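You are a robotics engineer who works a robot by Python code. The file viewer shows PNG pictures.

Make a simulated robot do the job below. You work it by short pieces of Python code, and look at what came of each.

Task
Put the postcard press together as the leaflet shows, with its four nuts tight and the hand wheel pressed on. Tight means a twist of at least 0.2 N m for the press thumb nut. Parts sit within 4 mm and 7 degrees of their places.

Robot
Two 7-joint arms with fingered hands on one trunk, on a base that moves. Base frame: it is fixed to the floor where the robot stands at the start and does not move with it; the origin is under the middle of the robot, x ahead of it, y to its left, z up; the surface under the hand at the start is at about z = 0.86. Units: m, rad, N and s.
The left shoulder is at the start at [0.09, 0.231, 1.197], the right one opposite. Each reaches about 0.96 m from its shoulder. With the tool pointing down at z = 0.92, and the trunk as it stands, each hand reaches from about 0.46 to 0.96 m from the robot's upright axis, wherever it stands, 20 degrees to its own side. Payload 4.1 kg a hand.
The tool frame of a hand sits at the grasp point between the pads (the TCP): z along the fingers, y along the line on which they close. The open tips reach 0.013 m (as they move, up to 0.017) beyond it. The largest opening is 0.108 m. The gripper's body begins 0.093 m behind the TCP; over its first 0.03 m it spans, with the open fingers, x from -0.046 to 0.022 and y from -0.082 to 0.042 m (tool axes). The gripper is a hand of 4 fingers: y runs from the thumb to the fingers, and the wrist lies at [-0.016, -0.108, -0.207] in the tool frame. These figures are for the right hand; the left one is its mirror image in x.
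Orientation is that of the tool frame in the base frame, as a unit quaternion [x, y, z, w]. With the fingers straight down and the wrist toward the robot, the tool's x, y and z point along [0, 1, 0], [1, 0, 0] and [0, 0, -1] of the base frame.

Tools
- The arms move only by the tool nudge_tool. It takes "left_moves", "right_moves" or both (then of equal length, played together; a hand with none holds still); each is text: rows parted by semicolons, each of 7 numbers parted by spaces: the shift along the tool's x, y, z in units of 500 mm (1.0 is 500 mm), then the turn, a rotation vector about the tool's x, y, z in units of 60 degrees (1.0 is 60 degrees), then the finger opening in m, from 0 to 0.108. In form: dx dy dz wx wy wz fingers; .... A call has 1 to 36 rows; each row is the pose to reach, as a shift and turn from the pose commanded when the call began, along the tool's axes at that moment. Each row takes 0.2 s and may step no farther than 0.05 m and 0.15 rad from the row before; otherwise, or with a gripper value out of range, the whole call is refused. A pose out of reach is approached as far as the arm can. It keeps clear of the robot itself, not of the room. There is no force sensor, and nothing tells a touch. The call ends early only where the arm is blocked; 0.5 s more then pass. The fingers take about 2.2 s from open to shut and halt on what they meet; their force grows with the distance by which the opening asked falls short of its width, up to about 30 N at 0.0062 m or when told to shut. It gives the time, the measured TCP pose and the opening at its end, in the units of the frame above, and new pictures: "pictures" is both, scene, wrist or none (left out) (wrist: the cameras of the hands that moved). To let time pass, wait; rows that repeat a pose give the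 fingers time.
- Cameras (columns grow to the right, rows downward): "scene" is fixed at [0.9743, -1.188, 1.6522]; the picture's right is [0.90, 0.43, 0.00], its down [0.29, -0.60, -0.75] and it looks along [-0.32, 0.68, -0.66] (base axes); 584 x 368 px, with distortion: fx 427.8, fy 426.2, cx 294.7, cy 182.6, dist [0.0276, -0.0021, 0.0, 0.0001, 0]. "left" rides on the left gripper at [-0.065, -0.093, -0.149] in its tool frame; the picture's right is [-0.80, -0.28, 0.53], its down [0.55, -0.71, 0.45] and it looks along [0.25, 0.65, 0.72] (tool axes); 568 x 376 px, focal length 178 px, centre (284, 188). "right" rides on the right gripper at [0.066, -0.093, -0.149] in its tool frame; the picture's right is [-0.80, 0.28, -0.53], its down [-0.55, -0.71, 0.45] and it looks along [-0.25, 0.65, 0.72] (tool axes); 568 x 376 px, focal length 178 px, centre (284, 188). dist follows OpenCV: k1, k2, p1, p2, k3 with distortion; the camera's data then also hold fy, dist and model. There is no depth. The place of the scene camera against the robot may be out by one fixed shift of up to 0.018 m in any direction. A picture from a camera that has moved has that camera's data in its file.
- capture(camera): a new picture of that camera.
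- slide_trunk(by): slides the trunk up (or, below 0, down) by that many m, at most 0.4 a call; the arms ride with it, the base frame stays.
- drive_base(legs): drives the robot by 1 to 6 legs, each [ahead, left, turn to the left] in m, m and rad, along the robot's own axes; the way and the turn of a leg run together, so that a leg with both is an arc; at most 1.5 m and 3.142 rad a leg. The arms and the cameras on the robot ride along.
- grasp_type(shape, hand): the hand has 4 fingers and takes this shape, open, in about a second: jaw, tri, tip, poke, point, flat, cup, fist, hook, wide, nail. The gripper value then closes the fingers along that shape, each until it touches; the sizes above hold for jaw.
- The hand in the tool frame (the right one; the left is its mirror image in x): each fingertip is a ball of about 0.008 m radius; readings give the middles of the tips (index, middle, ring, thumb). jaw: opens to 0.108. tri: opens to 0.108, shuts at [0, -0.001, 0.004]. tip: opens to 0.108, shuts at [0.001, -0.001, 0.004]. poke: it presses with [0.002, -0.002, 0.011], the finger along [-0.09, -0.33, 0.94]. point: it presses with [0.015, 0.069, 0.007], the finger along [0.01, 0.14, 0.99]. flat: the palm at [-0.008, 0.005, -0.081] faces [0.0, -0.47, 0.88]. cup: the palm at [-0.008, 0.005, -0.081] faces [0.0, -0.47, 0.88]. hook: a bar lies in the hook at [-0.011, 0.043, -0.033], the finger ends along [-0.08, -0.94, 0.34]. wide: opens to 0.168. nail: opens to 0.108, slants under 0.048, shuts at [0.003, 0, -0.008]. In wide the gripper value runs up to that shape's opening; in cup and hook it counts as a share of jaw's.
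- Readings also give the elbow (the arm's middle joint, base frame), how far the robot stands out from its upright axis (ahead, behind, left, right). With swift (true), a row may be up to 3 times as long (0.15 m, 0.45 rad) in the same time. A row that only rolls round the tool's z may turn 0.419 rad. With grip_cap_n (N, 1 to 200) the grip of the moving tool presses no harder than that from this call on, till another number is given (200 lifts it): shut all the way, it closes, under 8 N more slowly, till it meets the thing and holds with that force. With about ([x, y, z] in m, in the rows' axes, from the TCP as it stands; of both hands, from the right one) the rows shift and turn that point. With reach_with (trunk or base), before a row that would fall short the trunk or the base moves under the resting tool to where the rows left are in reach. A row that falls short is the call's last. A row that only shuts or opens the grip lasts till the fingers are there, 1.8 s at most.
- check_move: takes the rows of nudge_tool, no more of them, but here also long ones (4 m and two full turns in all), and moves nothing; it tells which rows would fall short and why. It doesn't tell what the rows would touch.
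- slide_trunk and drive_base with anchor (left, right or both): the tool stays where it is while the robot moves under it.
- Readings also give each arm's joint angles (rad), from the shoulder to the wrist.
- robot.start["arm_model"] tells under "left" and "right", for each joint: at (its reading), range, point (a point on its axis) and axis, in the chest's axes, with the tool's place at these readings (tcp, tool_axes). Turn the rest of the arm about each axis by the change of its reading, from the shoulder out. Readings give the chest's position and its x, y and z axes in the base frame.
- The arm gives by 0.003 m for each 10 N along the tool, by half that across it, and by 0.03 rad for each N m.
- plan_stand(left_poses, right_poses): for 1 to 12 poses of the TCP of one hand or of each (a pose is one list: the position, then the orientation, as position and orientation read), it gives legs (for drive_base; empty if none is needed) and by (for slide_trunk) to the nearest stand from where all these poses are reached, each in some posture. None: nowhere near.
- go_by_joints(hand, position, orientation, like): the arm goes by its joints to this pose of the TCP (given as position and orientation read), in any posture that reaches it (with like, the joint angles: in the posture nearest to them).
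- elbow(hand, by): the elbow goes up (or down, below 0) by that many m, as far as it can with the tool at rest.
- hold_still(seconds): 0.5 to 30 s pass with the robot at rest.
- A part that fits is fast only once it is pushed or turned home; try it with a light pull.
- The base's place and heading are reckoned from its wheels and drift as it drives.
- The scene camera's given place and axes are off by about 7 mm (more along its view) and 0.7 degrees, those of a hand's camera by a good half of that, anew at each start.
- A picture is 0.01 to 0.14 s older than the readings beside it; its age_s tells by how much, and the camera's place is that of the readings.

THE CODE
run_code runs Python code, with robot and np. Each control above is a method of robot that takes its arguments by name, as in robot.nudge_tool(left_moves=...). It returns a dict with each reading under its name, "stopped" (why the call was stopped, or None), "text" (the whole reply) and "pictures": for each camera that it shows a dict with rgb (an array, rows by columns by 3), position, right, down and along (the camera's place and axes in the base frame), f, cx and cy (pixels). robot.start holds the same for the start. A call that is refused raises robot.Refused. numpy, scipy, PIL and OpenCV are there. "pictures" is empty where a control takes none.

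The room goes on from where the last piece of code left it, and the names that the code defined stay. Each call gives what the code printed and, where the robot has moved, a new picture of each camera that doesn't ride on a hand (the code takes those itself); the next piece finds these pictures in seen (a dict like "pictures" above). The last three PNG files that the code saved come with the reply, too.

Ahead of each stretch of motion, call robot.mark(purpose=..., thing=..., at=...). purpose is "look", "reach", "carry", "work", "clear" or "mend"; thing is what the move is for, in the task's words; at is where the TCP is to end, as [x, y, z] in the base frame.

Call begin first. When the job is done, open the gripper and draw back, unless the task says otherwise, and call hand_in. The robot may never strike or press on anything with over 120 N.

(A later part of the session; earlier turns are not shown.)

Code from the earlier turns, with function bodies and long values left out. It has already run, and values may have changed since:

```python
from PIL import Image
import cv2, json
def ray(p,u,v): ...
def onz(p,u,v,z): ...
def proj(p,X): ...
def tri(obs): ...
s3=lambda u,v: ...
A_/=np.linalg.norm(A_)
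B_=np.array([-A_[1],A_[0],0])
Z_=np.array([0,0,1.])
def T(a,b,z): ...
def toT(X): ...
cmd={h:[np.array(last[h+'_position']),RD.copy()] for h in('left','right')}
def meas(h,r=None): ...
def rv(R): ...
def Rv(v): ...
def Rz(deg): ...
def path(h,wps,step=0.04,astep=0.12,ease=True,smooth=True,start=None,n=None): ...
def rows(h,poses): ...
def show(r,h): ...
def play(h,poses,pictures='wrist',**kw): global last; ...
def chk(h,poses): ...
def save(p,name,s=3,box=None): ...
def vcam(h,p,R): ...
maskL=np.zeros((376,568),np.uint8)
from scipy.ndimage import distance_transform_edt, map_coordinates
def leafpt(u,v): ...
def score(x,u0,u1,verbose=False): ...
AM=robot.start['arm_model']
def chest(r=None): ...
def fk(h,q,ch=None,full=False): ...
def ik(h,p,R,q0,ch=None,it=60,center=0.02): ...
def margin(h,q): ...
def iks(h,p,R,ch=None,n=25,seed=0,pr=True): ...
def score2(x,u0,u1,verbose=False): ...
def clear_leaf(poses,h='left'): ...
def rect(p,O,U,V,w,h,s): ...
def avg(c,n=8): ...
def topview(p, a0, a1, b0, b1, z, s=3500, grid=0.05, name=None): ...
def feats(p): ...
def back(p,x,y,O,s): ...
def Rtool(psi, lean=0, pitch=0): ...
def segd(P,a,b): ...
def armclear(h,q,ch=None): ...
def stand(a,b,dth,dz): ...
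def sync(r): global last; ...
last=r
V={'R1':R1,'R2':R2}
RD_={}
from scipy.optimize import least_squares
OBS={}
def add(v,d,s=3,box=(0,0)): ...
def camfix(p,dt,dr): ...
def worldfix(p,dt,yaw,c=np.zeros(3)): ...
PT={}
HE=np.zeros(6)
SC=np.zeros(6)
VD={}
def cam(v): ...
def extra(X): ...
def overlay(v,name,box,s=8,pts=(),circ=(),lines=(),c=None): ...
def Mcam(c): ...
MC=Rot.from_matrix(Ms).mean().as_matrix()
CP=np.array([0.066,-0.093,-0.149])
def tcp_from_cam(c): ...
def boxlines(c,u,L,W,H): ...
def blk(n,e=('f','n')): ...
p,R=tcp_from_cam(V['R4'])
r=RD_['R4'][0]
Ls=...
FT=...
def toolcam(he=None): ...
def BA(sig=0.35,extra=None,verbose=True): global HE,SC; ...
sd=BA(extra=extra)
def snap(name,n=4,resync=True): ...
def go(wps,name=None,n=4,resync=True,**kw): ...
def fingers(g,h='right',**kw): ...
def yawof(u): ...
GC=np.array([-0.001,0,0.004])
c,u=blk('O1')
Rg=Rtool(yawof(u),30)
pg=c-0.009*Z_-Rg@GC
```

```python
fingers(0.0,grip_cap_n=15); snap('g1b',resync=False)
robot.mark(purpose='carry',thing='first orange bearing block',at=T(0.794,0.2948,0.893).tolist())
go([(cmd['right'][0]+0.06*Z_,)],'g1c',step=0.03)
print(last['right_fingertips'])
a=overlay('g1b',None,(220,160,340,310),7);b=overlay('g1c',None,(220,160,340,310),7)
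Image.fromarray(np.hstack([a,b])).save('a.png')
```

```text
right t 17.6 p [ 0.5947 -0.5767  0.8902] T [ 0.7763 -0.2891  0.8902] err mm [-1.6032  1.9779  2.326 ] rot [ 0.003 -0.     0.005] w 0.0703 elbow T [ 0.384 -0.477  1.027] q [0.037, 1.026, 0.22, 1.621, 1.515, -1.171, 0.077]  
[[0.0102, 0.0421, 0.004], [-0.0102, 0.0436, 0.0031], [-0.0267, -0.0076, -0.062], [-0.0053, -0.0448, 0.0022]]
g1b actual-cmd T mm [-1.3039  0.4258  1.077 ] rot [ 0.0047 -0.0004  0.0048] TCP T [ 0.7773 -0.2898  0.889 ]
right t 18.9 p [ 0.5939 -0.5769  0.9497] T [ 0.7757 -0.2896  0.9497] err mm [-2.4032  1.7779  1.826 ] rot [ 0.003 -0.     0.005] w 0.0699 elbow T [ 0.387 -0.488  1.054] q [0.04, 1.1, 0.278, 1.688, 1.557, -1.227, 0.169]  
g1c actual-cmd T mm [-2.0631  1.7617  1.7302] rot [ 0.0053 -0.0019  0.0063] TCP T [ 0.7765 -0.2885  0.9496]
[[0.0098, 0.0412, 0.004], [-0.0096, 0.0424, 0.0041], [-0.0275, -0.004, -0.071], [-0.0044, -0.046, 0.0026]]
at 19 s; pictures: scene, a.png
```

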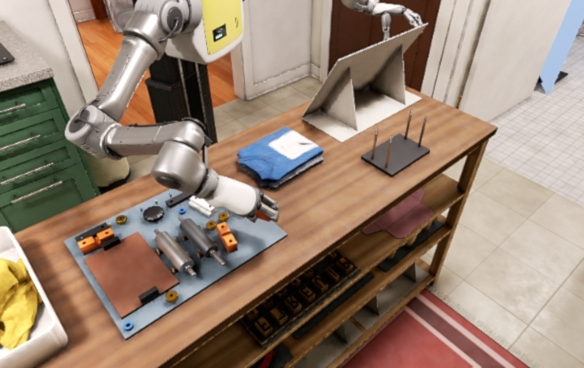

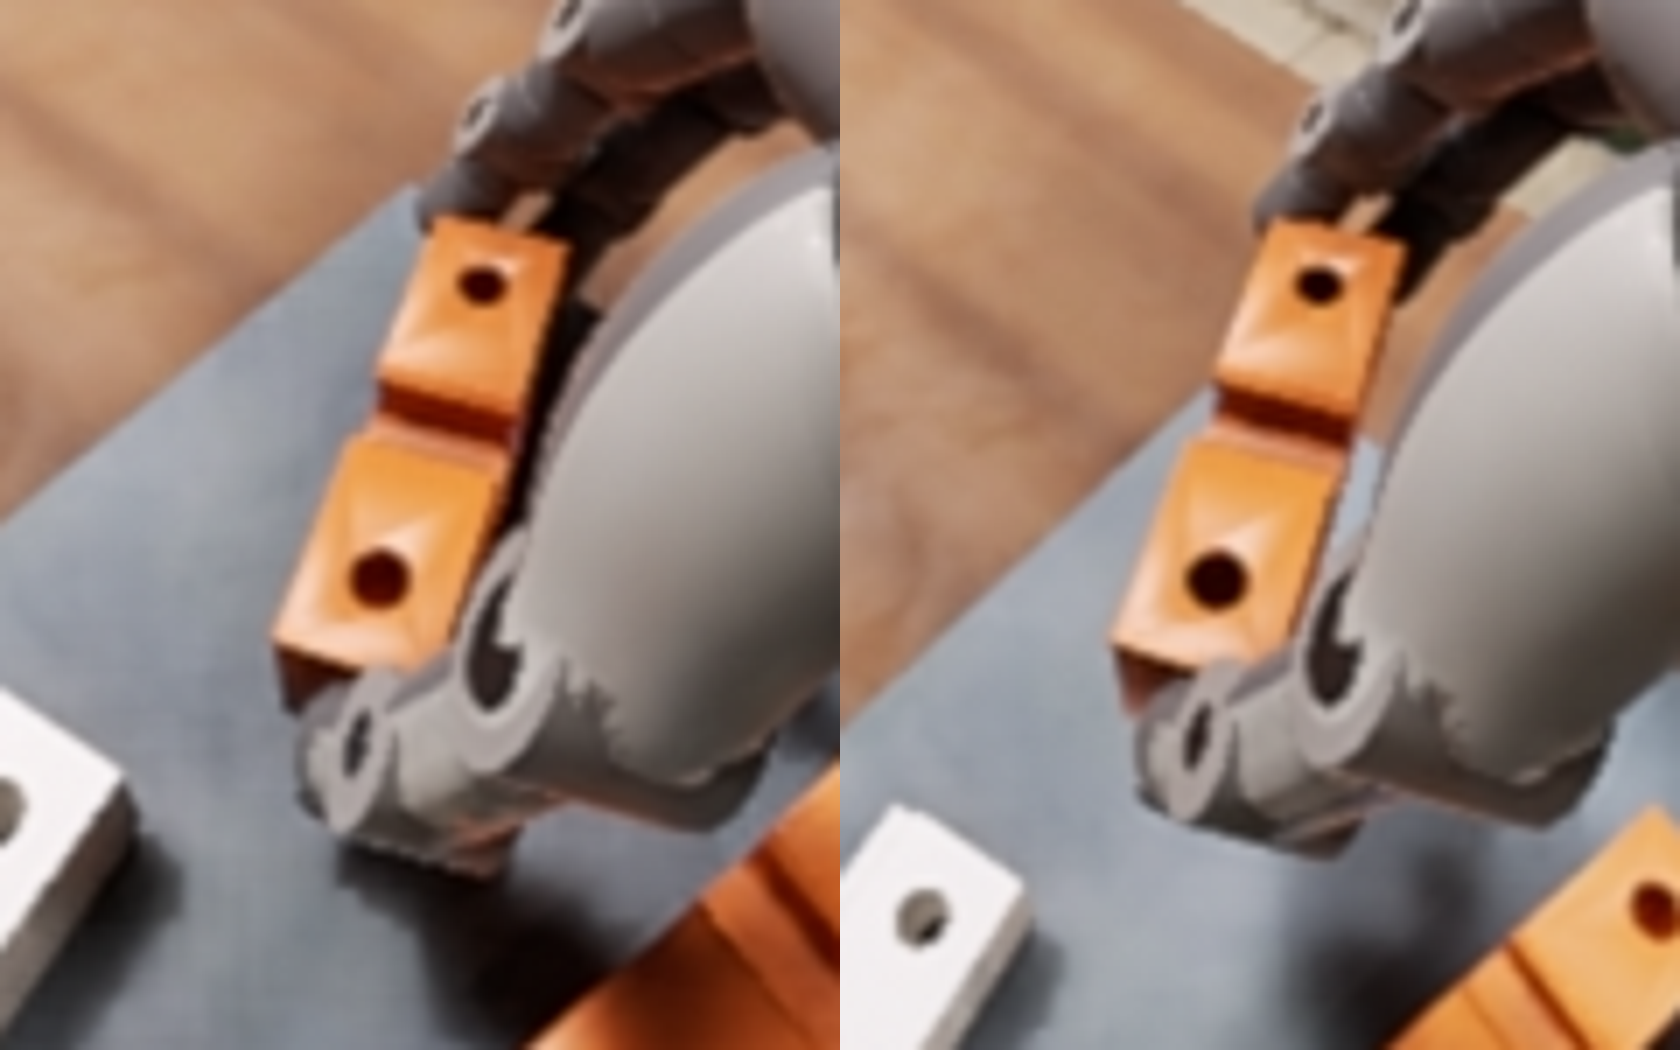

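```python
def gray(v): return cv2.cvtColor(V[v]['rgb'],cv2.COLOR_RGB2GRAY)
pa=cv2.goodFeaturesToTrack(gray('g1a'),200,0.03,8,mask=(1-cv2.dilate(maskL[:,::-1].copy(),np.ones((25,25),np.uint8))))
pb,st,_=cv2.calcOpticalFlowPyrLK(gray('g1a'),gray('g1b'),pa,None,winSize=(15,15))
pa=pa[:,0];pb=pb[:,0]
far=pa[:,1]<130
ca,cb=cam('g1a'),cam('g1b')
pred=np.array([proj(cb,(lambda o,d:o+d*1.2)(*ray(ca,*q))) for q in pa])
print('seen flow far',np.median((pb-pa)[far],0),'predicted',np.median((pred-pa)[far],0),'resid',np.median(np.abs(pb-pred)[far],0))
for v in ('R3','R4','g1a','g1b','g1c'):
    r,p,R=RD_[v]; p,R=tcp_from_cam(V[v]); pm,Rm=meas('right',r); pf,Rf=fk('right',r['right_joint angles'],chest(r))
    print(v,'reading-cam',(pm-p)*1000,rv(Rm@R.T),'fk-cam',(pf-p)*1000,rv(Rf@R.T), r['right_orientation'])
print(V['g1a']['right'],V['g1a']['down'],V['g1a']['along'],V['g1b']['along'])
```

```text
seen flow far [1.2547 1.0065] predicted [1.2683 0.9113] resid [0.1922 0.3064]
R3 reading-cam [-0.5585  0.1055  1.659 ] [-0.0001 -0.0016 -0.0007] fk-cam [-3.6699  3.1154  6.2959] [-0.0034 -0.0054 -0.0017] [0.755, 0.637, 0.119, -0.1]
R4 reading-cam [-1.2022  2.7483  3.2695] [-0.0003  0.0022  0.0008] fk-cam [-4.9379  5.385   5.9335] [-0.0054 -0.0024  0.0001] [0.688, 0.678, 0.183, -0.183]
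g1a reading-cam [-1.6032  1.6779  2.526 ] [ 0.0004  0.0011 -0.0005] fk-cam [-4.1312  5.1632  6.8014] [-0.0007 -0.0035 -0.0004] [0.685, 0.681, 0.182, -0.183]
g1b reading-cam [-0.5803  1.064   1.249 ] [-0.001   0.0019  0.0002] fk-cam [-3.8777  4.4294  4.0462] [-0.0032 -0.0017  0.0006] [0.683, 0.683, 0.183, -0.184]
g1c reading-cam [-1.222  -0.6644  0.0958] [-0.0009  0.0035 -0.0014] fk-cam [-5.18    3.1771  4.5506] [-0.0034 -0.0007 -0.0019] [0.683, 0.683, 0.183, -0.184]
[ 0.2785 -0.9584  0.0635] [-0.7093 -0.2498 -0.6593] [ 0.6476  0.1386 -0.7493] [ 0.6486  0.1447 -0.7472]
at 19 s; pictures: none, as the robot has not moved
```

```python
def hole(v,X,rad=0.004,c=None,ch=0,n=Z_,search=3.0,dark=True):
    """centre of a dark round hole near the projection of X: fit of a blurred ellipse"""
    c=c or cam(v); img=V[v]['rgb'][...,ch].astype(float); u0=proj(c,X)
    e1=np.cross(n,[.3,.5,.81]);e1/=np.linalg.norm(e1);e2=np.cross(n,e1)
    J=np.array([proj(c,X+1e-4*e1)-u0,proj(c,X+1e-4*e2)-u0]).T*1e4*rad; Ji=np.linalg.inv(J); sc=np.sqrt(abs(np.linalg.det(J)))
    R_=int(np.linalg.norm(J,2)*1.9+search+1)
    xs,ys=np.meshgrid(np.arange(int(u0[0])-R_,int(u0[0])+R_+1),np.arange(int(u0[1])-R_,int(u0[1])+R_+1))
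    ok=(xs>=0)&(ys>=0)&(xs<img.shape[1])&(ys<img.shape[0]);xs,ys=xs[ok],ys[ok];I=img[ys,xs]
    rr=lambda u:np.linalg.norm(np.c_[xs-u[0],ys-u[1]]@Ji.T,axis=1)
    best=None
    for dx in np.arange(-search,search+.1,1):
        for dy in np.arange(-search,search+.1,1):
            r=rr(u0+[dx,dy]);s=I[r<0.9].mean()-I[(r>1.1)&(r<1.7)].mean() if (r<0.9).any() else 0
            if not dark:s=-s
            if best is None or s<best[0]:best=(s,u0+[dx,dy])
    u=best[1];m=rr(u)<1.0+max(0.7,2/sc)
    def f(x):
        r=rr(x[:2])[m];t=1/(1+np.exp(-(r-x[2])*sc/0.45))
        return x[3]+(x[4]+x[5]*(xs[m]-u[0])+x[6]*(ys[m]-u[1])-x[3])*t-I[m]
    s=least_squares(f,[*u,1,I[rr(u)<0.9].mean(),I[m].max() if dark else I[m].min(),0,0],loss='soft_l1',f_scale=15)
    return s.x[:2],s.x[2]
for v in('R3','R4','g1a','g1b','g1c'):
    out=[]
    for k in('W1f','W1n','O2f','O2n','N1','O1f','O1n'):
        u0=proj(cam(v),PT[k])
        if not(8<u0[0]<560 and 8<u0[1]<368):continue
        u,s=hole(v,PT[k],0.0025 if k[0]=='N' else 0.004); out.append((k,(u-u0).round(2).tolist(),round(float(s),2)))
    print(v,out)
```

```text
R3 [('W1f', [-0.45, 0.3], 0.94), ('W1n', [-0.74, 0.66], 0.81), ('O2f', [-0.75, 5.71], 0.84), ('O2n', [-4.88, 0.56], 0.63), ('N1', [-0.42, 0.33], 1.03), ('O1f', [-0.32, 0.06], 0.78), ('O1n', [-0.35, 0.26], 0.83)]
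R4 [('W1f', [0.3, 0.03], 1.0), ('W1n', [0.21, -0.11], 1.02), ('O2f', [-0.03, -0.25], 0.96), ('O2n', [0.47, 0.02], 1.05), ('N1', [0.19, 0.12], 1.09), ('O1f', [0.22, -0.03], 0.9), ('O1n', [9.32, 24.66], 8.83)]
g1a [('W1f', [0.57, 0.15], 1.03), ('W1n', [0.79, -0.4], 1.04), ('O2f', [-0.33, 0.03], 0.99), ('O2n', [0.21, -0.47], 1.07), ('N1', [0.34, 0.1], 1.16), ('O1f', [0.01, 0.43], 0.91), ('O1n', [0.11, 0.55], 1.0)]
g1b [('W1f', [-1.18, 0.73], 1.04), ('W1n', [-2.23, 1.09], 1.05), ('O2f', [-0.55, 0.66], 1.02), ('O2n', [-0.71, 0.64], 1.09), ('N1', [-1.4, 1.47], 1.17), ('O1f', [-0.97, 0.15], 0.93), ('O1n', [-0.59, 0.63], 1.0)]
g1c [('W1f', [-1.03, -0.51], 1.01), ('W1n', [-1.45, -0.74], 1.04), ('O2f', [-1.27, -0.95], 0.96), ('O2n', [-1.0, -0.72], 1.04), ('N1', [-1.34, -0.47], 1.11), ('O1f', [46.64, 13.25], 15.07), ('O1n', [-4.45, 1.26], 0.52)]
at 19 s; pictures: none, as the robot has not moved
```

```python
good={'R3':['W1f','W1n','N1','O1f','O1n'],'R4':['W1f','W1n','O2f','O2n','N1','O1f'],'g1a':['W1f','W1n','O2f','O2n','N1','O1f','O1n'],'g1b':['W1f','W1n','O2f','O2n','N1'],'g1c':['W1f','W1n','O2f','O2n','N1']}
for v,ks in good.items():
    for k in ks: OBS[(v,k)]=hole(v,PT[k],0.0025 if k[0]=='N' else 0.004)[0]
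for v,ks in good.items():
    c=cam(v);X=np.array([PT[k] for k in ks]);uv=np.array([OBS[(v,k)] for k in ks])
    s=least_squares(lambda d:(proj(worldfix(c,d,0),X)-uv).ravel(),np.zeros(3),x_scale=1e-3)
    p,R=tcp_from_cam(V[v]);pm,_=meas('right',RD_[v][0])
    print(v,'true-cam',(s.x*1000).round(2),'true-reading',((p+s.x-pm)*1000).round(2),'true',((p+s.x)*1000).round(2),'rms',np.sqrt(np.mean(s.fun**2)).round(2))
print('cmd R3',T(0.715,-0.325,1.05)*1000,'cmd R4',T(0.775,-0.288,0.95)*1000,'g1a-R4 cmd',(pg-tcp_from_cam(V['R4'])[0])*1000)
```

```text
R3 true-cam [ 1.06 -0.63 -1.23] true-reading [ 1.62 -0.74 -2.89] true [ 524.22 -586.24 1045.21] rms 0.07
R4 true-cam [-0.09  0.22 -0.05] true-reading [ 1.11 -2.53 -3.32] true [ 593.41 -574.53  947.58] rms 0.13
g1a true-cam [-0.16  0.11  0.88] true-reading [ 1.44 -1.57 -1.64] true [ 596.14 -578.57  888.76] rms 0.18
g1b true-cam [ 0.84 -0.58 -0.68] true-reading [ 1.42 -1.65 -1.93] true [ 596.12 -578.35  888.27] rms 0.19
g1c true-cam [-0.11 -1.33 -0.65] true-reading [ 1.11 -0.67 -0.75] true [ 595.01 -577.57  948.95] rms 0.16
cmd R3 [ 524.1171 -584.937  1050.    ] cmd R4 [ 593.928  -575.1682  950.    ] g1a-R4 cmd [  2.8604  -3.3522 -58.8397]
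at 19 s; pictures: none, as the robot has not moved
```

```python
DV={}
def refine(v,ks=None,sig=0.3,pr=True):
    ks=ks or [k for vv,k in OBS if vv==v and k in PT]
    c=cam(v);X=np.array([PT[k] for k in ks]);uv=np.array([OBS[(v,k)] for k in ks])
    s=least_squares(lambda d:np.r_[(proj(worldfix(c,d,0),X)-uv).ravel()/sig,d/0.001],np.zeros(3),x_scale=1e-3,loss='soft_l1')
    DV[v]=s.x;VD[v]=worldfix(c,s.x,0)
    if pr: print(v,'shift T mm',toT(s.x)*1000,'res',dict(zip(ks,(s.fun[:-3].reshape(-1,2)*sig).round(1).tolist())))
def tcp(v):
    p,R=tcp_from_cam(V[v]);return p+DV.get(v,0),R
def vc(v): return worldfix(cam(v),DV.get(v,np.zeros(3)),0)
for v in good: refine(v,pr=False)
def hand_holes(v,X,ztop=None,rad=0.004,ch=0):
    uv=[hole(v,x,rad,c=vc(v),ch=ch)[0] for x in X]; return uv
uv=hand_holes('g1b',[PT['O1f'],PT['O1n']]); Hh=np.array([onz(vc('g1b'),*u,PT['O1f'][2]) for u in uv]); print(toT(Hh),np.linalg.norm(Hh[0]-Hh[1]))
p,R=tcp('g1b'); held=dict(holes=(Hh-p)@R,up=R.T@Z_); print(held)
p,R=tcp('g1c'); print([hole('g1c',p+R@h,c=vc('g1c'))[0]-proj(vc('g1c'),p+R@h) for h in held['holes']])
cmd['right']=list(tcp('g1c'))
P=path('right',[(T(0.785,-0.2,1.02),Rtool(18,30)),(T(0.79,0.06,1.06),Rtool(0,30))]); 
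P2=path('right',[(T(0.794,0.295,1.03),Rtool(0,30)),(T(0.794,0.295,0.89),)],start=P[-1][:2]); chk('right',P+P2)
play('right',P,pictures=None); snap('R5',resync=False)
print('clear',armclear('right',last['right_joint angles'])); save(V['R5'],'a')
```

```text
[[ 0.8013 -0.2782  0.8938]
 [ 0.7543 -0.2993  0.8938]] 0.05144821379001893
{'holes': array([[ 0.0041,  0.0258, -0.0039],
       [ 0.0037, -0.0256, -0.0042]]), 'up': array([ 0.502 ,  0.0005, -0.8649])}
[array([-0.4507, -0.0069]), array([-0.4234,  0.2593])]
every row is in reach
right fingertips at the last pose, as now bent (base frame): [[0.888, -0.056, 0.893], [0.882, -0.071, 0.883], [0.819, -0.101, 0.939], [0.804, -0.033, 0.886]]
right t 22.6 p [ 0.7487 -0.263   1.0606] T [0.7913 0.06   1.0606] err mm [ 1.1866 -0.4666  0.6   ] rot [-0.004  0.005 -0.003] w 0.0698 elbow T [ 0.542 -0.307  1.044] q [0.698, 0.815, -0.394, 2.028, 0.677, -1.487, 1.419]  
R5 actual-cmd T mm [ 1.3007 -1.9015 -0.5659] rot [-0.0024 -0.0012 -0.0052] TCP T [0.7913 0.0581 1.0594]
clear 0.13517865100371096
at 23 s; pictures: scene, a.png
```

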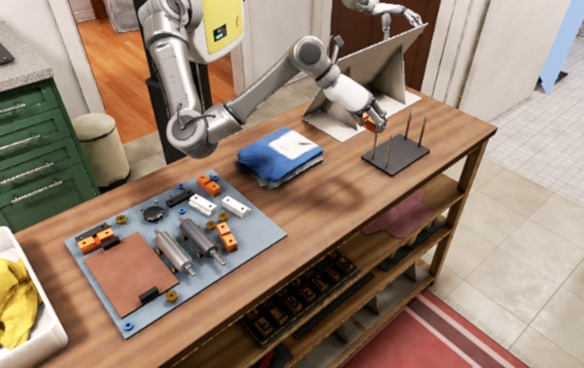

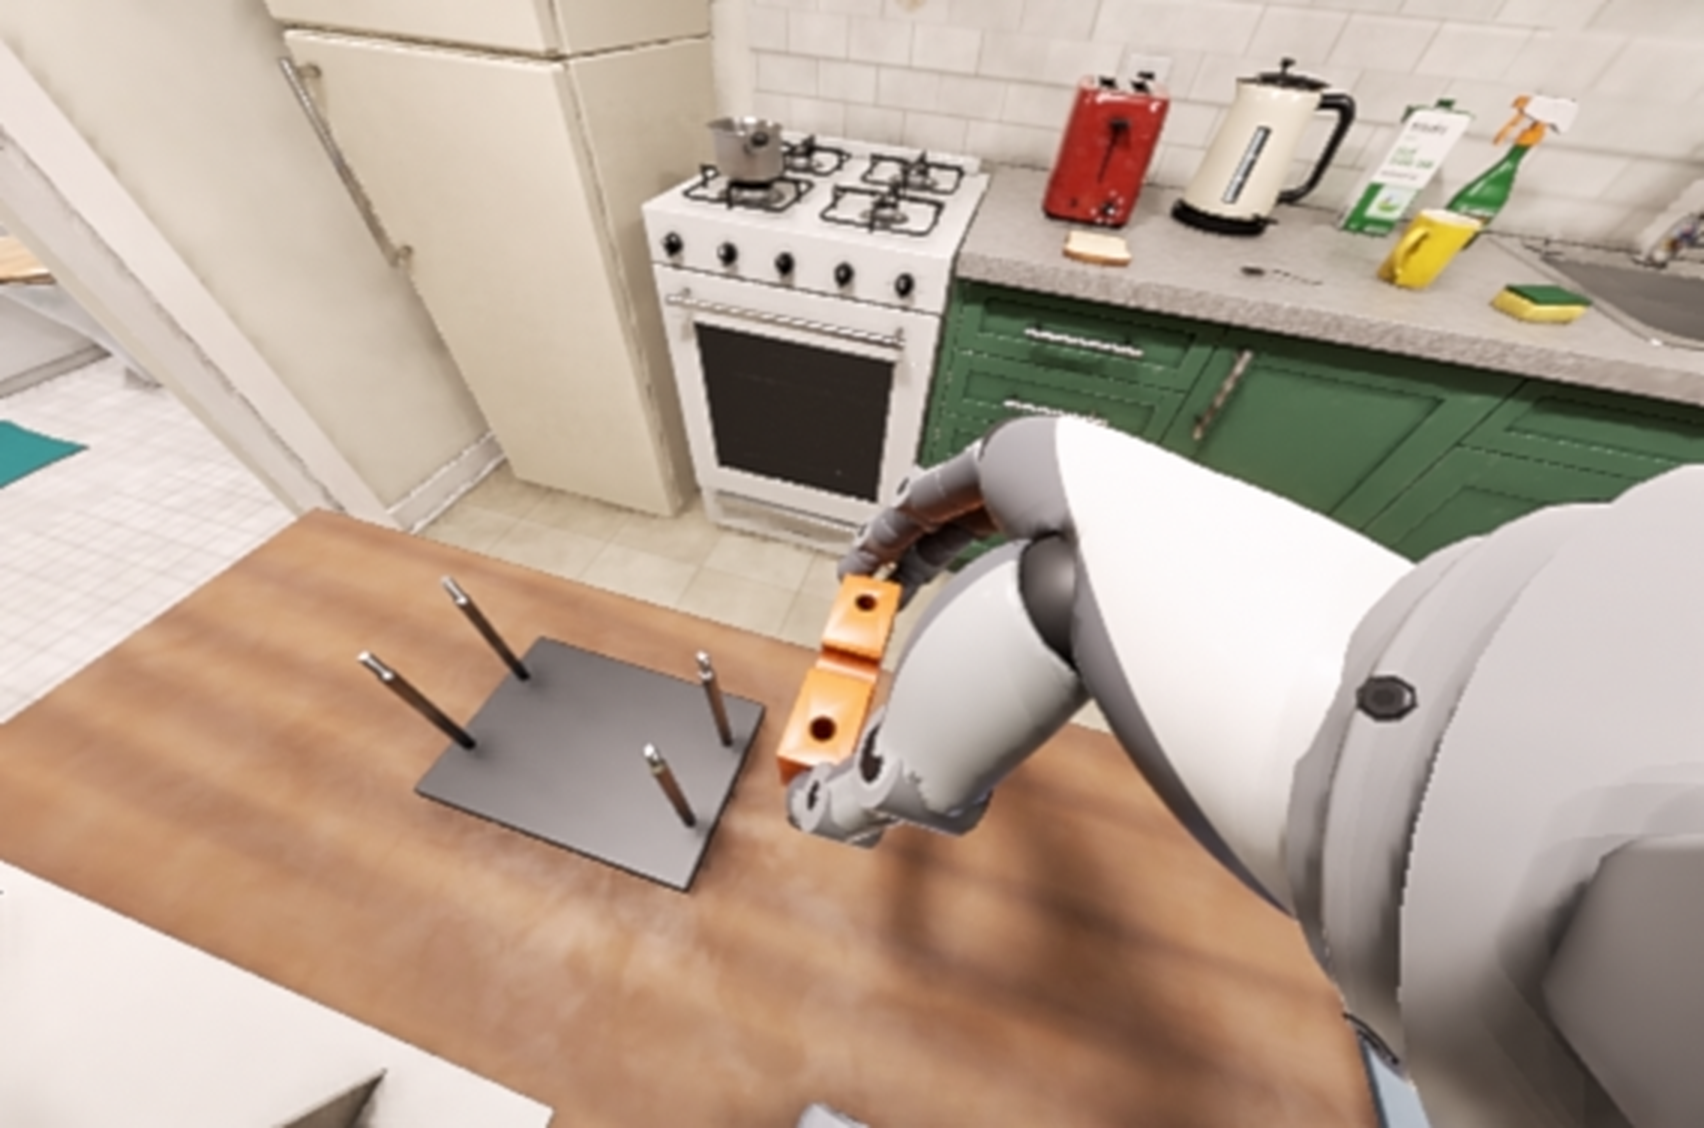

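```python
def ik_el(h,p,R,q0,zel,ch=None,it=80):
    q=np.array(q0,float);lim=np.array(AM[h]['range'])
    for k in range(it):
        pp,RR,pts,axs=fk(h,q,ch,True)
        e=np.r_[p-pp,0.3*rv(R@RR.T),0.2*(zel-pts[3][2])]
        Je=np.r_[np.cross(axs[:3],pts[3]-pts[:3])[:,2],np.zeros(4)]
        J=np.vstack([np.cross(axs,pp-pts).T,0.3*axs.T,0.2*Je])
        dq=J.T@np.linalg.solve(J@J.T+2e-5*np.eye(7),e);dq*=min(1,0.2/(np.abs(dq).max()+1e-9));q=np.clip(q+dq,lim[:,0],lim[:,1])
    return q,np.linalg.norm(e)
q0=last['right_joint angles']
for nm,(p,R) in dict(now=cmd['right'],hi=(T(0.794,0.295,1.03),Rtool(0,30)),lo=(T(0.794,0.295,0.893),Rtool(0,30)),rol=(T(0.794,0.217,0.895),Rtool(0,20))).items():
    for zel in(0.95,1.0,1.05,1.1,1.15,1.2):
        q,e=ik_el('right',p,R,q0,zel);print(nm,zel,round(e,3),q.round(2),toT(fk('right',q,None,True)[2][3]).round(2),round(armclear('right',q),3))
print('shirt',toT(tri([(cam('R2'),*s3(122,463)),(cam('S'),*s3(858,383))])[0]),toT(tri([(cam('R2'),*s3(405,400)),(cam('S'),*s3(970,452))])[0]))
overlay('R5','a',(110,180,270,310),9,pts=[PT[k+s] for k in 'tf' for s in('NL','NR','FL','FR')]);
```

```text
now 0.95 0.001 [ 0.71  0.19  0.12  1.94  0.25 -1.82  0.8 ] [ 0.49 -0.11  0.96] 0.137
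now 1.0 0.0 [ 0.66  0.62 -0.22  2.    0.58 -1.61  1.23] [ 0.52 -0.25  1.  ] 0.137
now 1.05 0.0 [ 0.7   0.83 -0.41  2.02  0.69 -1.46  1.42] [ 0.54 -0.31  1.05] 0.137
now 1.1 0.0 [ 0.76  0.99 -0.58  2.03  0.76 -1.32  1.56] [ 0.55 -0.34  1.1 ] 0.137
now 1.15 0.0 [ 0.86  1.12 -0.77  2.04  0.8  -1.19  1.68] [ 0.55 -0.36  1.15] 0.137
now 1.2 0.0 [ 1.    1.22 -1.    2.05  0.81 -1.06  1.8 ] [ 0.55 -0.37  1.2 ] 0.137
hi 0.95 0.029 [ 0.87 -0.04 -0.18  1.45  0.01 -1.52  1.04] [ 0.47 -0.    0.99] -0.027
hi 1.0 0.0 [ 0.91 -0.05 -0.13  1.44 -0.01 -1.49  1.03] [0.47 0.01 1.  ] -0.032
hi 1.05 0.0 [ 0.99  0.36 -0.65  1.53  0.4  -1.4   1.5 ] [ 0.56 -0.1   1.05] 0.017
hi 1.1 0.0 [ 1.1   0.52 -0.89  1.56  0.55 -1.3   1.7 ] [ 0.58 -0.13  1.1 ] 0.036
hi 1.15 0.0 [ 1.21  0.63 -1.11  1.59  0.65 -1.19  1.86] [ 0.6  -0.15  1.15] 0.05
hi 1.2 0.0 [ 1.34  0.7  -1.33  1.6   0.73 -1.07  2.  ] [ 0.61 -0.16  1.2 ] 0.059
lo 0.95 0.0 [ 0.73 -0.   -0.29  1.32 -0.   -1.2   1.13] [ 0.45 -0.03  0.95] 0.013
lo 1.0 0.0 [ 0.85  0.35 -0.8   1.39  0.29 -1.13  1.58] [ 0.53 -0.12  1.  ] 0.046
lo 1.05 0.0 [ 0.98  0.49 -1.07  1.42  0.41 -1.05  1.81] [ 0.56 -0.14  1.05] 0.05
lo 1.1 0.0 [ 1.11  0.57 -1.32  1.44  0.48 -0.95  2.01] [ 0.59 -0.15  1.1 ] 0.05
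lo 1.15 0.0 [ 1.26  0.62 -1.56  1.45  0.53 -0.85  2.21] [ 0.6  -0.14  1.15] 0.048
lo 1.2 0.0 [ 1.41  0.62 -1.82  1.45  0.54 -0.74  2.42] [ 0.61 -0.13  1.2 ] 0.043
rol 0.95 0.0 [ 0.7   0.2  -0.43  1.49  0.1  -1.4   1.15] [ 0.48 -0.1   0.95] 0.045
rol 1.0 0.0 [ 0.81  0.45 -0.76  1.55  0.33 -1.33  1.46] [ 0.53 -0.16  1.  ] 0.052
rol 1.05 0.0 [ 0.92  0.59 -1.    1.58  0.45 -1.24  1.66] [ 0.57 -0.19  1.05] 0.053
rol 1.1 0.0 [ 1.05  0.69 -1.23  1.6   0.53 -1.15  1.83] [ 0.59 -0.19  1.1 ] 0.053
rol 1.15 0.0 [ 1.2   0.74 -1.46  1.61  0.59 -1.04  2.  ] [ 0.6  -0.19  1.15] 0.052
rol 1.2 0.0 [ 1.35  0.76 -1.7   1.62  0.64 -0.93  2.16] [ 0.61 -0.18  1.2 ] 0.051
shirt [0.4977 0.0328 0.8907] [0.6651 0.0375 0.8937]
at 23 s; pictures: a.png
```

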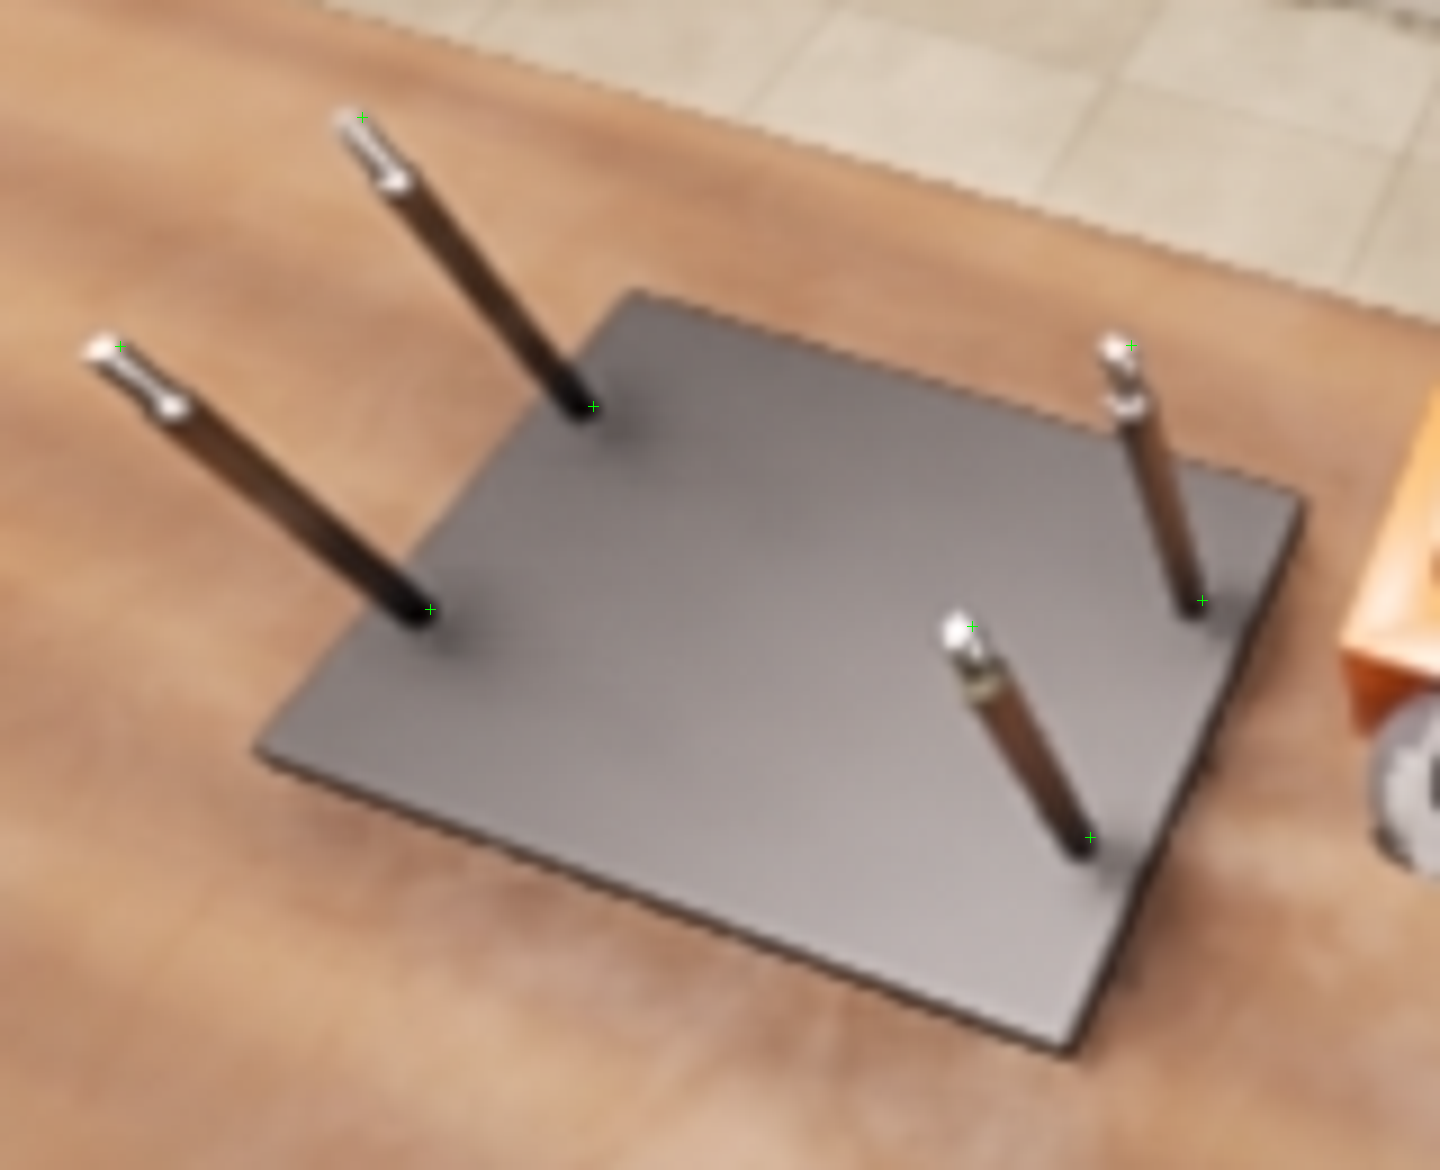

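```python
add('R5',dict(tFL=(349,120),tNL=(101,349),tFR=(1116,347),tNR=(957,631),fFL=(580,407),fNL=(418,611),fFR=(1190,603),fNR=(1079,845),cFL=(635,287),cNL=(251,748),cFR=(1303,495),cNR=(1068,1049)),9,(110,180))
r=robot.elbow(hand='right',by=0.13); last=r; show(r,'right')
Rt=Rtool(0,30)
go([(T(0.794,0.20,1.05),Rt),(T(0.794,0.291,1.025),Rt)],'h1',resync=False,step=0.035)
print('clear',armclear('right',last['right_joint angles']))
overlay('h1','a',(215,150,415,360),7,pts=[PT[k+s] for k in 'tf' for s in('NL','NR','FL','FR')]);
```

```text
right t 23.9 p [ 0.7494 -0.2623  1.0585] T [0.7916 0.061  1.0585] err mm [ 1.8866  0.2334 -1.5   ] rot [-0.004  0.005 -0.003] w 0.0698 elbow T [ 0.555 -0.372  1.169] q [0.932, 1.171, -0.873, 2.058, 0.801, -1.145, 1.747]  
right t 26.9 p [ 0.8454 -0.0537  1.0273] T [0.7957 0.2906 1.0273] err mm [ 1.3925 -1.0854  2.3   ] rot [-0.005  0.002 -0.002] w 0.0698 elbow T [ 0.596 -0.151  1.136] q [1.176, 0.613, -1.052, 1.602, 0.618, -1.236, 1.827]  
h1 actual-cmd T mm [ 1.5302 -1.0461  0.716 ] rot [-0.0027 -0.0043 -0.0046] TCP T [0.7955 0.29   1.0257]
clear 0.04525339936855671
at 27 s; pictures: scene, a.png
```

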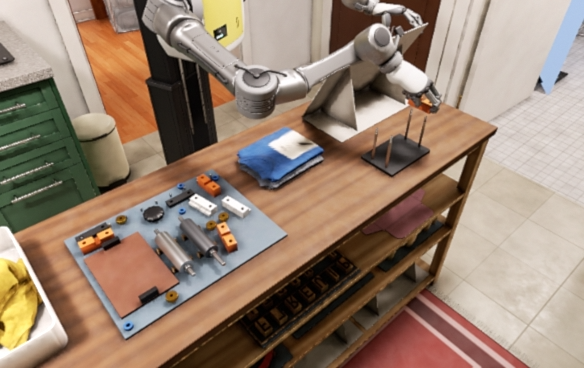

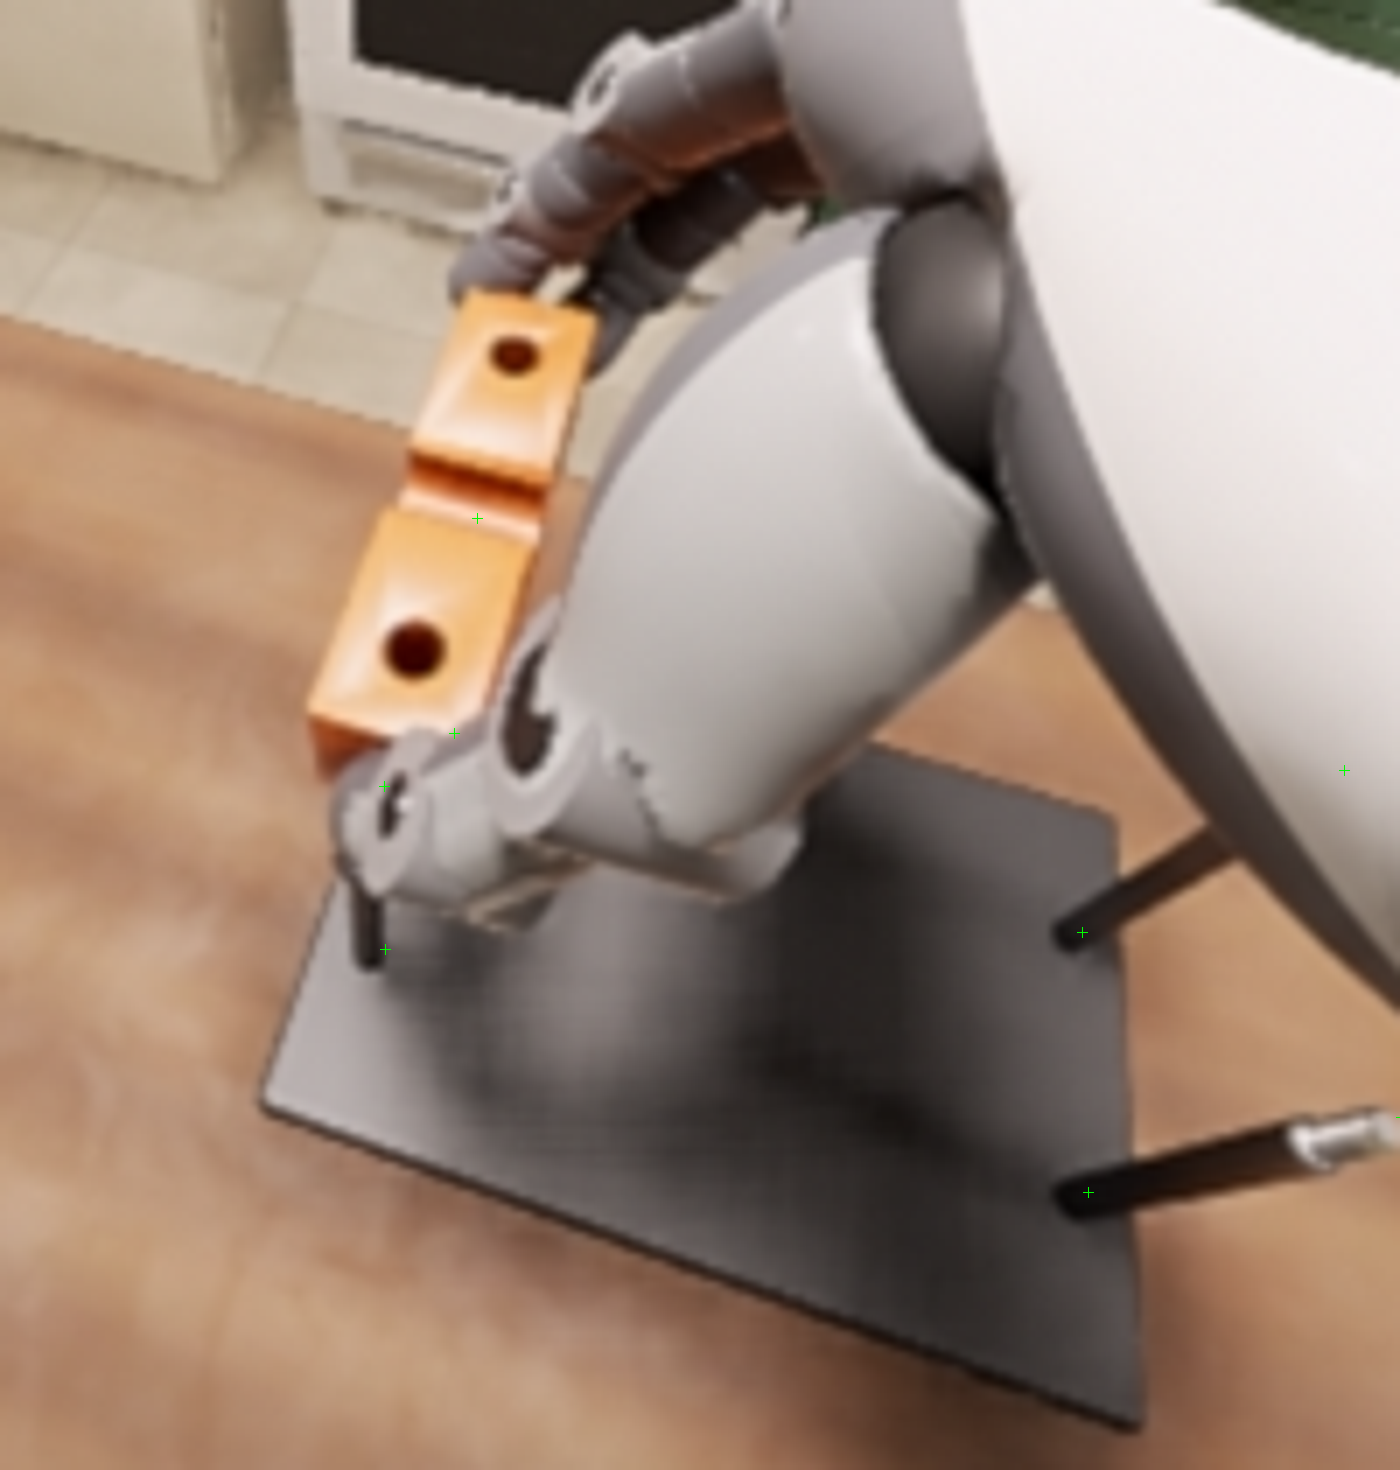

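```python
from scipy.ndimage import gaussian_filter
# primitives in a local frame: ('box',centre,half) / ('cyl',centre,axis index,radius,half length)
def prim_samples(pr,camloc,ds=0.003):
    """edge samples (parametric) of a primitive: list of tuples that edge_pt() turns to points"""
    out=[]
    if pr[0]=='box':
        h=pr[2]
        for ax in range(3):
            n=max(1,int(2*h[ax]/ds)); 
            if h[ax]<0.003: continue
            o=[i for i in range(3) if i!=ax]
            for s1 in(-1,1):
                for s2 in(-1,1):
                    for t in (np.arange(n)+.5)/n*2-1:
                        if (1-abs(t))*h[ax]<0.002: continue
                        v=np.zeros(3);v[ax]=t;v[o[0]]=s1;v[o[1]]=s2;out.append((0,*v,ax))
    else:
        n=max(1,int(2*pr[4]/ds))
        for s in(-1,1):
            for t in (np.arange(n)+.5)/n*2-1:
                if (1-abs(t))*pr[4]>=0.002: out.append((1,s,t,0,0))
        m=max(8,int(2*np.pi*pr[3]/ds*1.5))
        for s in (pr[5] if len(pr)>5 else ()):
            for th in np.arange(m)/m*2*np.pi: out.append((2,s,th,0,0))
    return np.array(out).reshape(-1,5)
def edge_pts(pr,S,camloc):
    c=np.array(pr[1],float)
    if pr[0]=='box': return c+S[:,1:4]*pr[2],np.eye(3)[S[:,4].astype(int)]
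    ax=np.eye(3)[pr[2]];r=pr[3];d=camloc-c;d=d-ax*(d@ax);D=np.linalg.norm(d);d/=D;w=np.cross(ax,d)
    k=min(r/D,0.99);X=np.zeros((len(S),3));Tn=np.zeros((len(S),3));m=S[:,0]==1
    X[m]=c+r*(k*d+np.sqrt(1-k*k)*S[m,1:2]*w)+S[m,2:3]*pr[4]*ax;Tn[m]=ax
    e1=np.eye(3)[(pr[2]+1)%3];e2=np.eye(3)[(pr[2]+2)%3];m=~m;th=S[m,2:3]
    X[m]=c+r*(np.cos(th)*e1+np.sin(th)*e2)+S[m,1:2]*pr[4]*ax;Tn[m]=-np.sin(th)*e1+np.cos(th)*e2
    return X,Tn
def hits(pr,o,X,eps=2e-4):
    D=X-o;c=np.array(pr[1],float)
    with np.errstate(all='ignore'):
        if pr[0]=='box':
            h=np.array(pr[2])-eps;t1=(c-h-o)/D;t2=(c+h-o)/D;lo=np.minimum(t1,t2).max(1);hi=np.maximum(t1,t2).min(1)
        else:
            a=pr[2];oth=[i for i in range(3) if i!=a];h=pr[4]-eps;t1=(c[a]-h-o[a])/D[:,a];t2=(c[a]+h-o[a])/D[:,a]
            e=(o-c)[oth];d=D[:,oth];A=(d*d).sum(1);B=d@e;C=e@e-(pr[3]-eps)**2;ds=B*B-A*C;sq=np.sqrt(np.maximum(ds,0))
            lo=np.maximum(np.minimum(t1,t2),(-B-sq)/A);hi=np.where(ds>0,np.minimum(np.maximum(t1,t2),(-B+sq)/A),-1)
    return (lo<hi)&(lo<1-1e-4)&(hi>0)
HM0=np.zeros((376,568),np.uint8)
cv2.fillPoly(HM0,[(np.array([(1704,455),(1440,530),(1260,465),(1060,408),(1000,415),(970,445),(975,540),(900,620),(868,700),(850,740),(880,840),(985,845),(1000,770),(1085,705),(1180,830),(1290,925),(1350,1050),(1425,1128),(1704,1128)])/3).astype(np.int32)],1)
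def handmask(v):
    m=HM0.copy();tc=toolcam();tips=np.array(RD_[v][0]['right_fingertips']) if v in RD_ else np.array(robot.start['right_fingertips'])
    I=lambda u:tuple(int(round(t)) for t in u)
    for t,root,w in[(tips[0],(330,160),22),(tips[1],(335,172),18),(tips[2],(345,185),16),(tips[3],(300,255),30)]:
        if t[2]<-0.03: continue
        cv2.line(m,I(proj(tc,t)),root,1,w)
    u=proj(tc,tips[3]);cv2.fillPoly(m,[np.array([u+[-5,5],u+[28,14],(325,280),(290,235)]).astype(np.int32)],1)
    return m
_IM={}
def imgf(v):
    if v not in _IM: _IM[v]=gaussian_filter(V[v]['rgb'].astype(float),(0.5,0.5,0))
    return _IM[v]
def measure_edges(v,c,prims,pose,others=(),rng=3.0,ds=0.003,use=None,thr=6,mask=None):
    """prims: list in the local frame; pose: (p,R) of it; others: [(prims,pose)] that only hide"""
    p,R=pose;cl=R.T@(c['position']-p);img=imgf(v);H,W=img.shape[:2]
    hm=handmask(v) if v[0]!='S' else np.zeros((H,W),np.uint8)
    if mask is not None: hm=hm|mask
    out=[]
    for i,pr in enumerate(prims):
        if use is not None and i not in use: continue
        S=prim_samples(pr,cl,ds)
        if not len(S): continue
        X,Tn=edge_pts(pr,S,cl);Xw=X@R.T+p
        ok=(Xw-c['position'])@c['along']>0.03
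        for q in prims: ok&=~hits(q,cl,X)
        for qs,(p2,R2) in others:
            for q in qs: ok&=~hits(q,R2.T@(c['position']-p2),(Xw-p2)@R2,-0.002)
        u=np.atleast_2d(proj(c,Xw));t=np.atleast_2d(proj(c,Xw+1e-4*Tn@R.T))-u;t/=np.linalg.norm(t,axis=1)[:,None]+1e-12;n=np.c_[-t[:,1],t[:,0]]
        ok&=(u[:,0]>6)&(u[:,0]<W-7)&(u[:,1]>6)&(u[:,1]<H-7)
        ok[ok]&=hm[u[ok,1].round().astype(int),u[ok,0].round().astype(int)]==0
        if not ok.any(): continue
        S,u,t,n=S[ok],u[ok],t[ok],n[ok]
        s=np.arange(-rng-.5,rng+.51,0.25)
        G=u[:,None,None]+s[None,:,None,None]*n[:,None,None]+np.array([-1.,0,1.])[None,None,:,None]*t[:,None,None]
        I=np.stack([map_coordinates(img[...,k],[G[...,1],G[...,0]],order=1).mean(2) for k in range(3)],-1)
        g=np.linalg.norm(I[:,4:]-I[:,:-4],axis=2)/np.sqrt(3);ss=s[2:-2]
        gw=g*np.exp(-0.5*(ss/(rng*0.9))**2)
        loc=np.zeros_like(g,bool);loc[:,1:-1]=(g[:,1:-1]>=g[:,:-2])&(g[:,1:-1]>=g[:,2:])
        j=np.argmax(gw*loc,1);ar=np.arange(len(j));gd=loc[ar,j]&(g[ar,j]>thr);j=np.clip(j,1,len(ss)-2)
        a,b,c_=g[ar,j-1],g[ar,j],g[ar,j+1];off=ss[j]+0.25*0.5*(a-c_)/np.minimum(a-2*b+c_,-1e-6)
        if gd.any(): out.append((i,S[gd],(u+off[:,None]*n)[gd],n[gd],np.minimum(1,b/25)[gd]))
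    return out
def edge_res(M,c,prims,pose):
    p,R=pose;cl=R.T@(c['position']-p);r=[]
    for i,S,u,n,w in M:
        X,_=edge_pts(prims[i],S,cl);r.append(w*((np.atleast_2d(proj(c,X@R.T+p))-u)*n).sum(1))
    return np.concatenate(r) if r else np.zeros(0)
def draw(v,c,groups,box,s=7,name='a',M=None):
    im=overlay(v,None,box,s,c=c)
    for prims,(p,R),col in groups:
        cl=R.T@(c['position']-p)
        for pr in prims:
            S=prim_samples(pr,cl,0.0015)
            if not len(S): continue
            X,_=edge_pts(pr,S,cl);Xw=X@R.T+p;ok=(Xw-c['position'])@c['along']>0.03
            for qs,(p2,R2),_ in groups:
                for q in qs: ok&=~hits(q,R2.T@(c['position']-p2),(Xw-p2)@R2)
            if ok.any():
                for u in (np.atleast_2d(proj(c,Xw[ok]))-box[:2]+.5)*s-.5: cv2.circle(im,(int(round(u[0])),int(round(u[1]))),1,col,-1)
    if name: Image.fromarray(im).save(name+'.png')
    return im
G0=dict(sa=0.026,sb=0.0776,La=0.06,Lb=0.0905,th=0.010,r1=0.0035,h1=0.093,r0=0.0025,h0=0.107)
def baseprims(g):
    P=[('box',[0,0,-g['th']/2],np.array([g['La'],g['Lb'],g['th']/2]))]
    for sa in(-1,1):
        for sb in(-1,1):
            P.append(('cyl',[sa*g['sa'],sb*g['sb'],g['h1']/2],2,g['r1'],g['h1']/2,(-1,)))
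            P.append(('cyl',[sa*g['sa'],sb*g['sb'],(g['h1']+g['h0'])/2],2,g['r0'],(g['h0']-g['h1'])/2,(1,)))
    return P
RAB=np.array([A_,B_,Z_]).T
def ppose(x): return T(*x[:3]),Rv([0,0,x[3]])@RAB
PP=np.array([0.7942,0.2185,0.8742,0.0])
add('h1',dict(fNL=(368,958),fFR=(1073,934),fNR=(1077,1199),cNL=(261,1099),cFR=(1115,815),cNR=(1138,1420)),7,(215,150))
add('R3',dict(cNL=(152,292),cFL=(316,255),cNR=(309,405),cFR=(457,352)));add('R4',dict(cNL=(278,333),cNR=(375,420),cFR=(526,365)))
for k in('cNL','cNR','cFL','cFR','fNL','fNR','fFL','fFR','tNL','tNR','tFL','tFR'):
    print(k,toT(tri([(cam(v),*OBS[(v,kk)]) for v,kk in OBS if kk==k and v!='R1'])[0]))
```

```text
cNL [0.7342 0.3107 0.8695]
cNR [0.7364 0.128  0.8683]
cFL [0.8518 0.3105 0.8697]
cFR [0.8529 0.1289 0.8681]
fNL [0.7672 0.2971 0.8729]
fNR [0.7677 0.141  0.8732]
fFL [0.8196 0.296  0.8747]
fFR [0.8203 0.1411 0.8729]
tNL [0.7677 0.2952 0.9811]
tNR [0.7681 0.1401 0.9819]
tFL [0.8189 0.2947 0.9818]
tFR [0.8201 0.1403 0.9813]
at 27 s; pictures: none, as the robot has not moved
```

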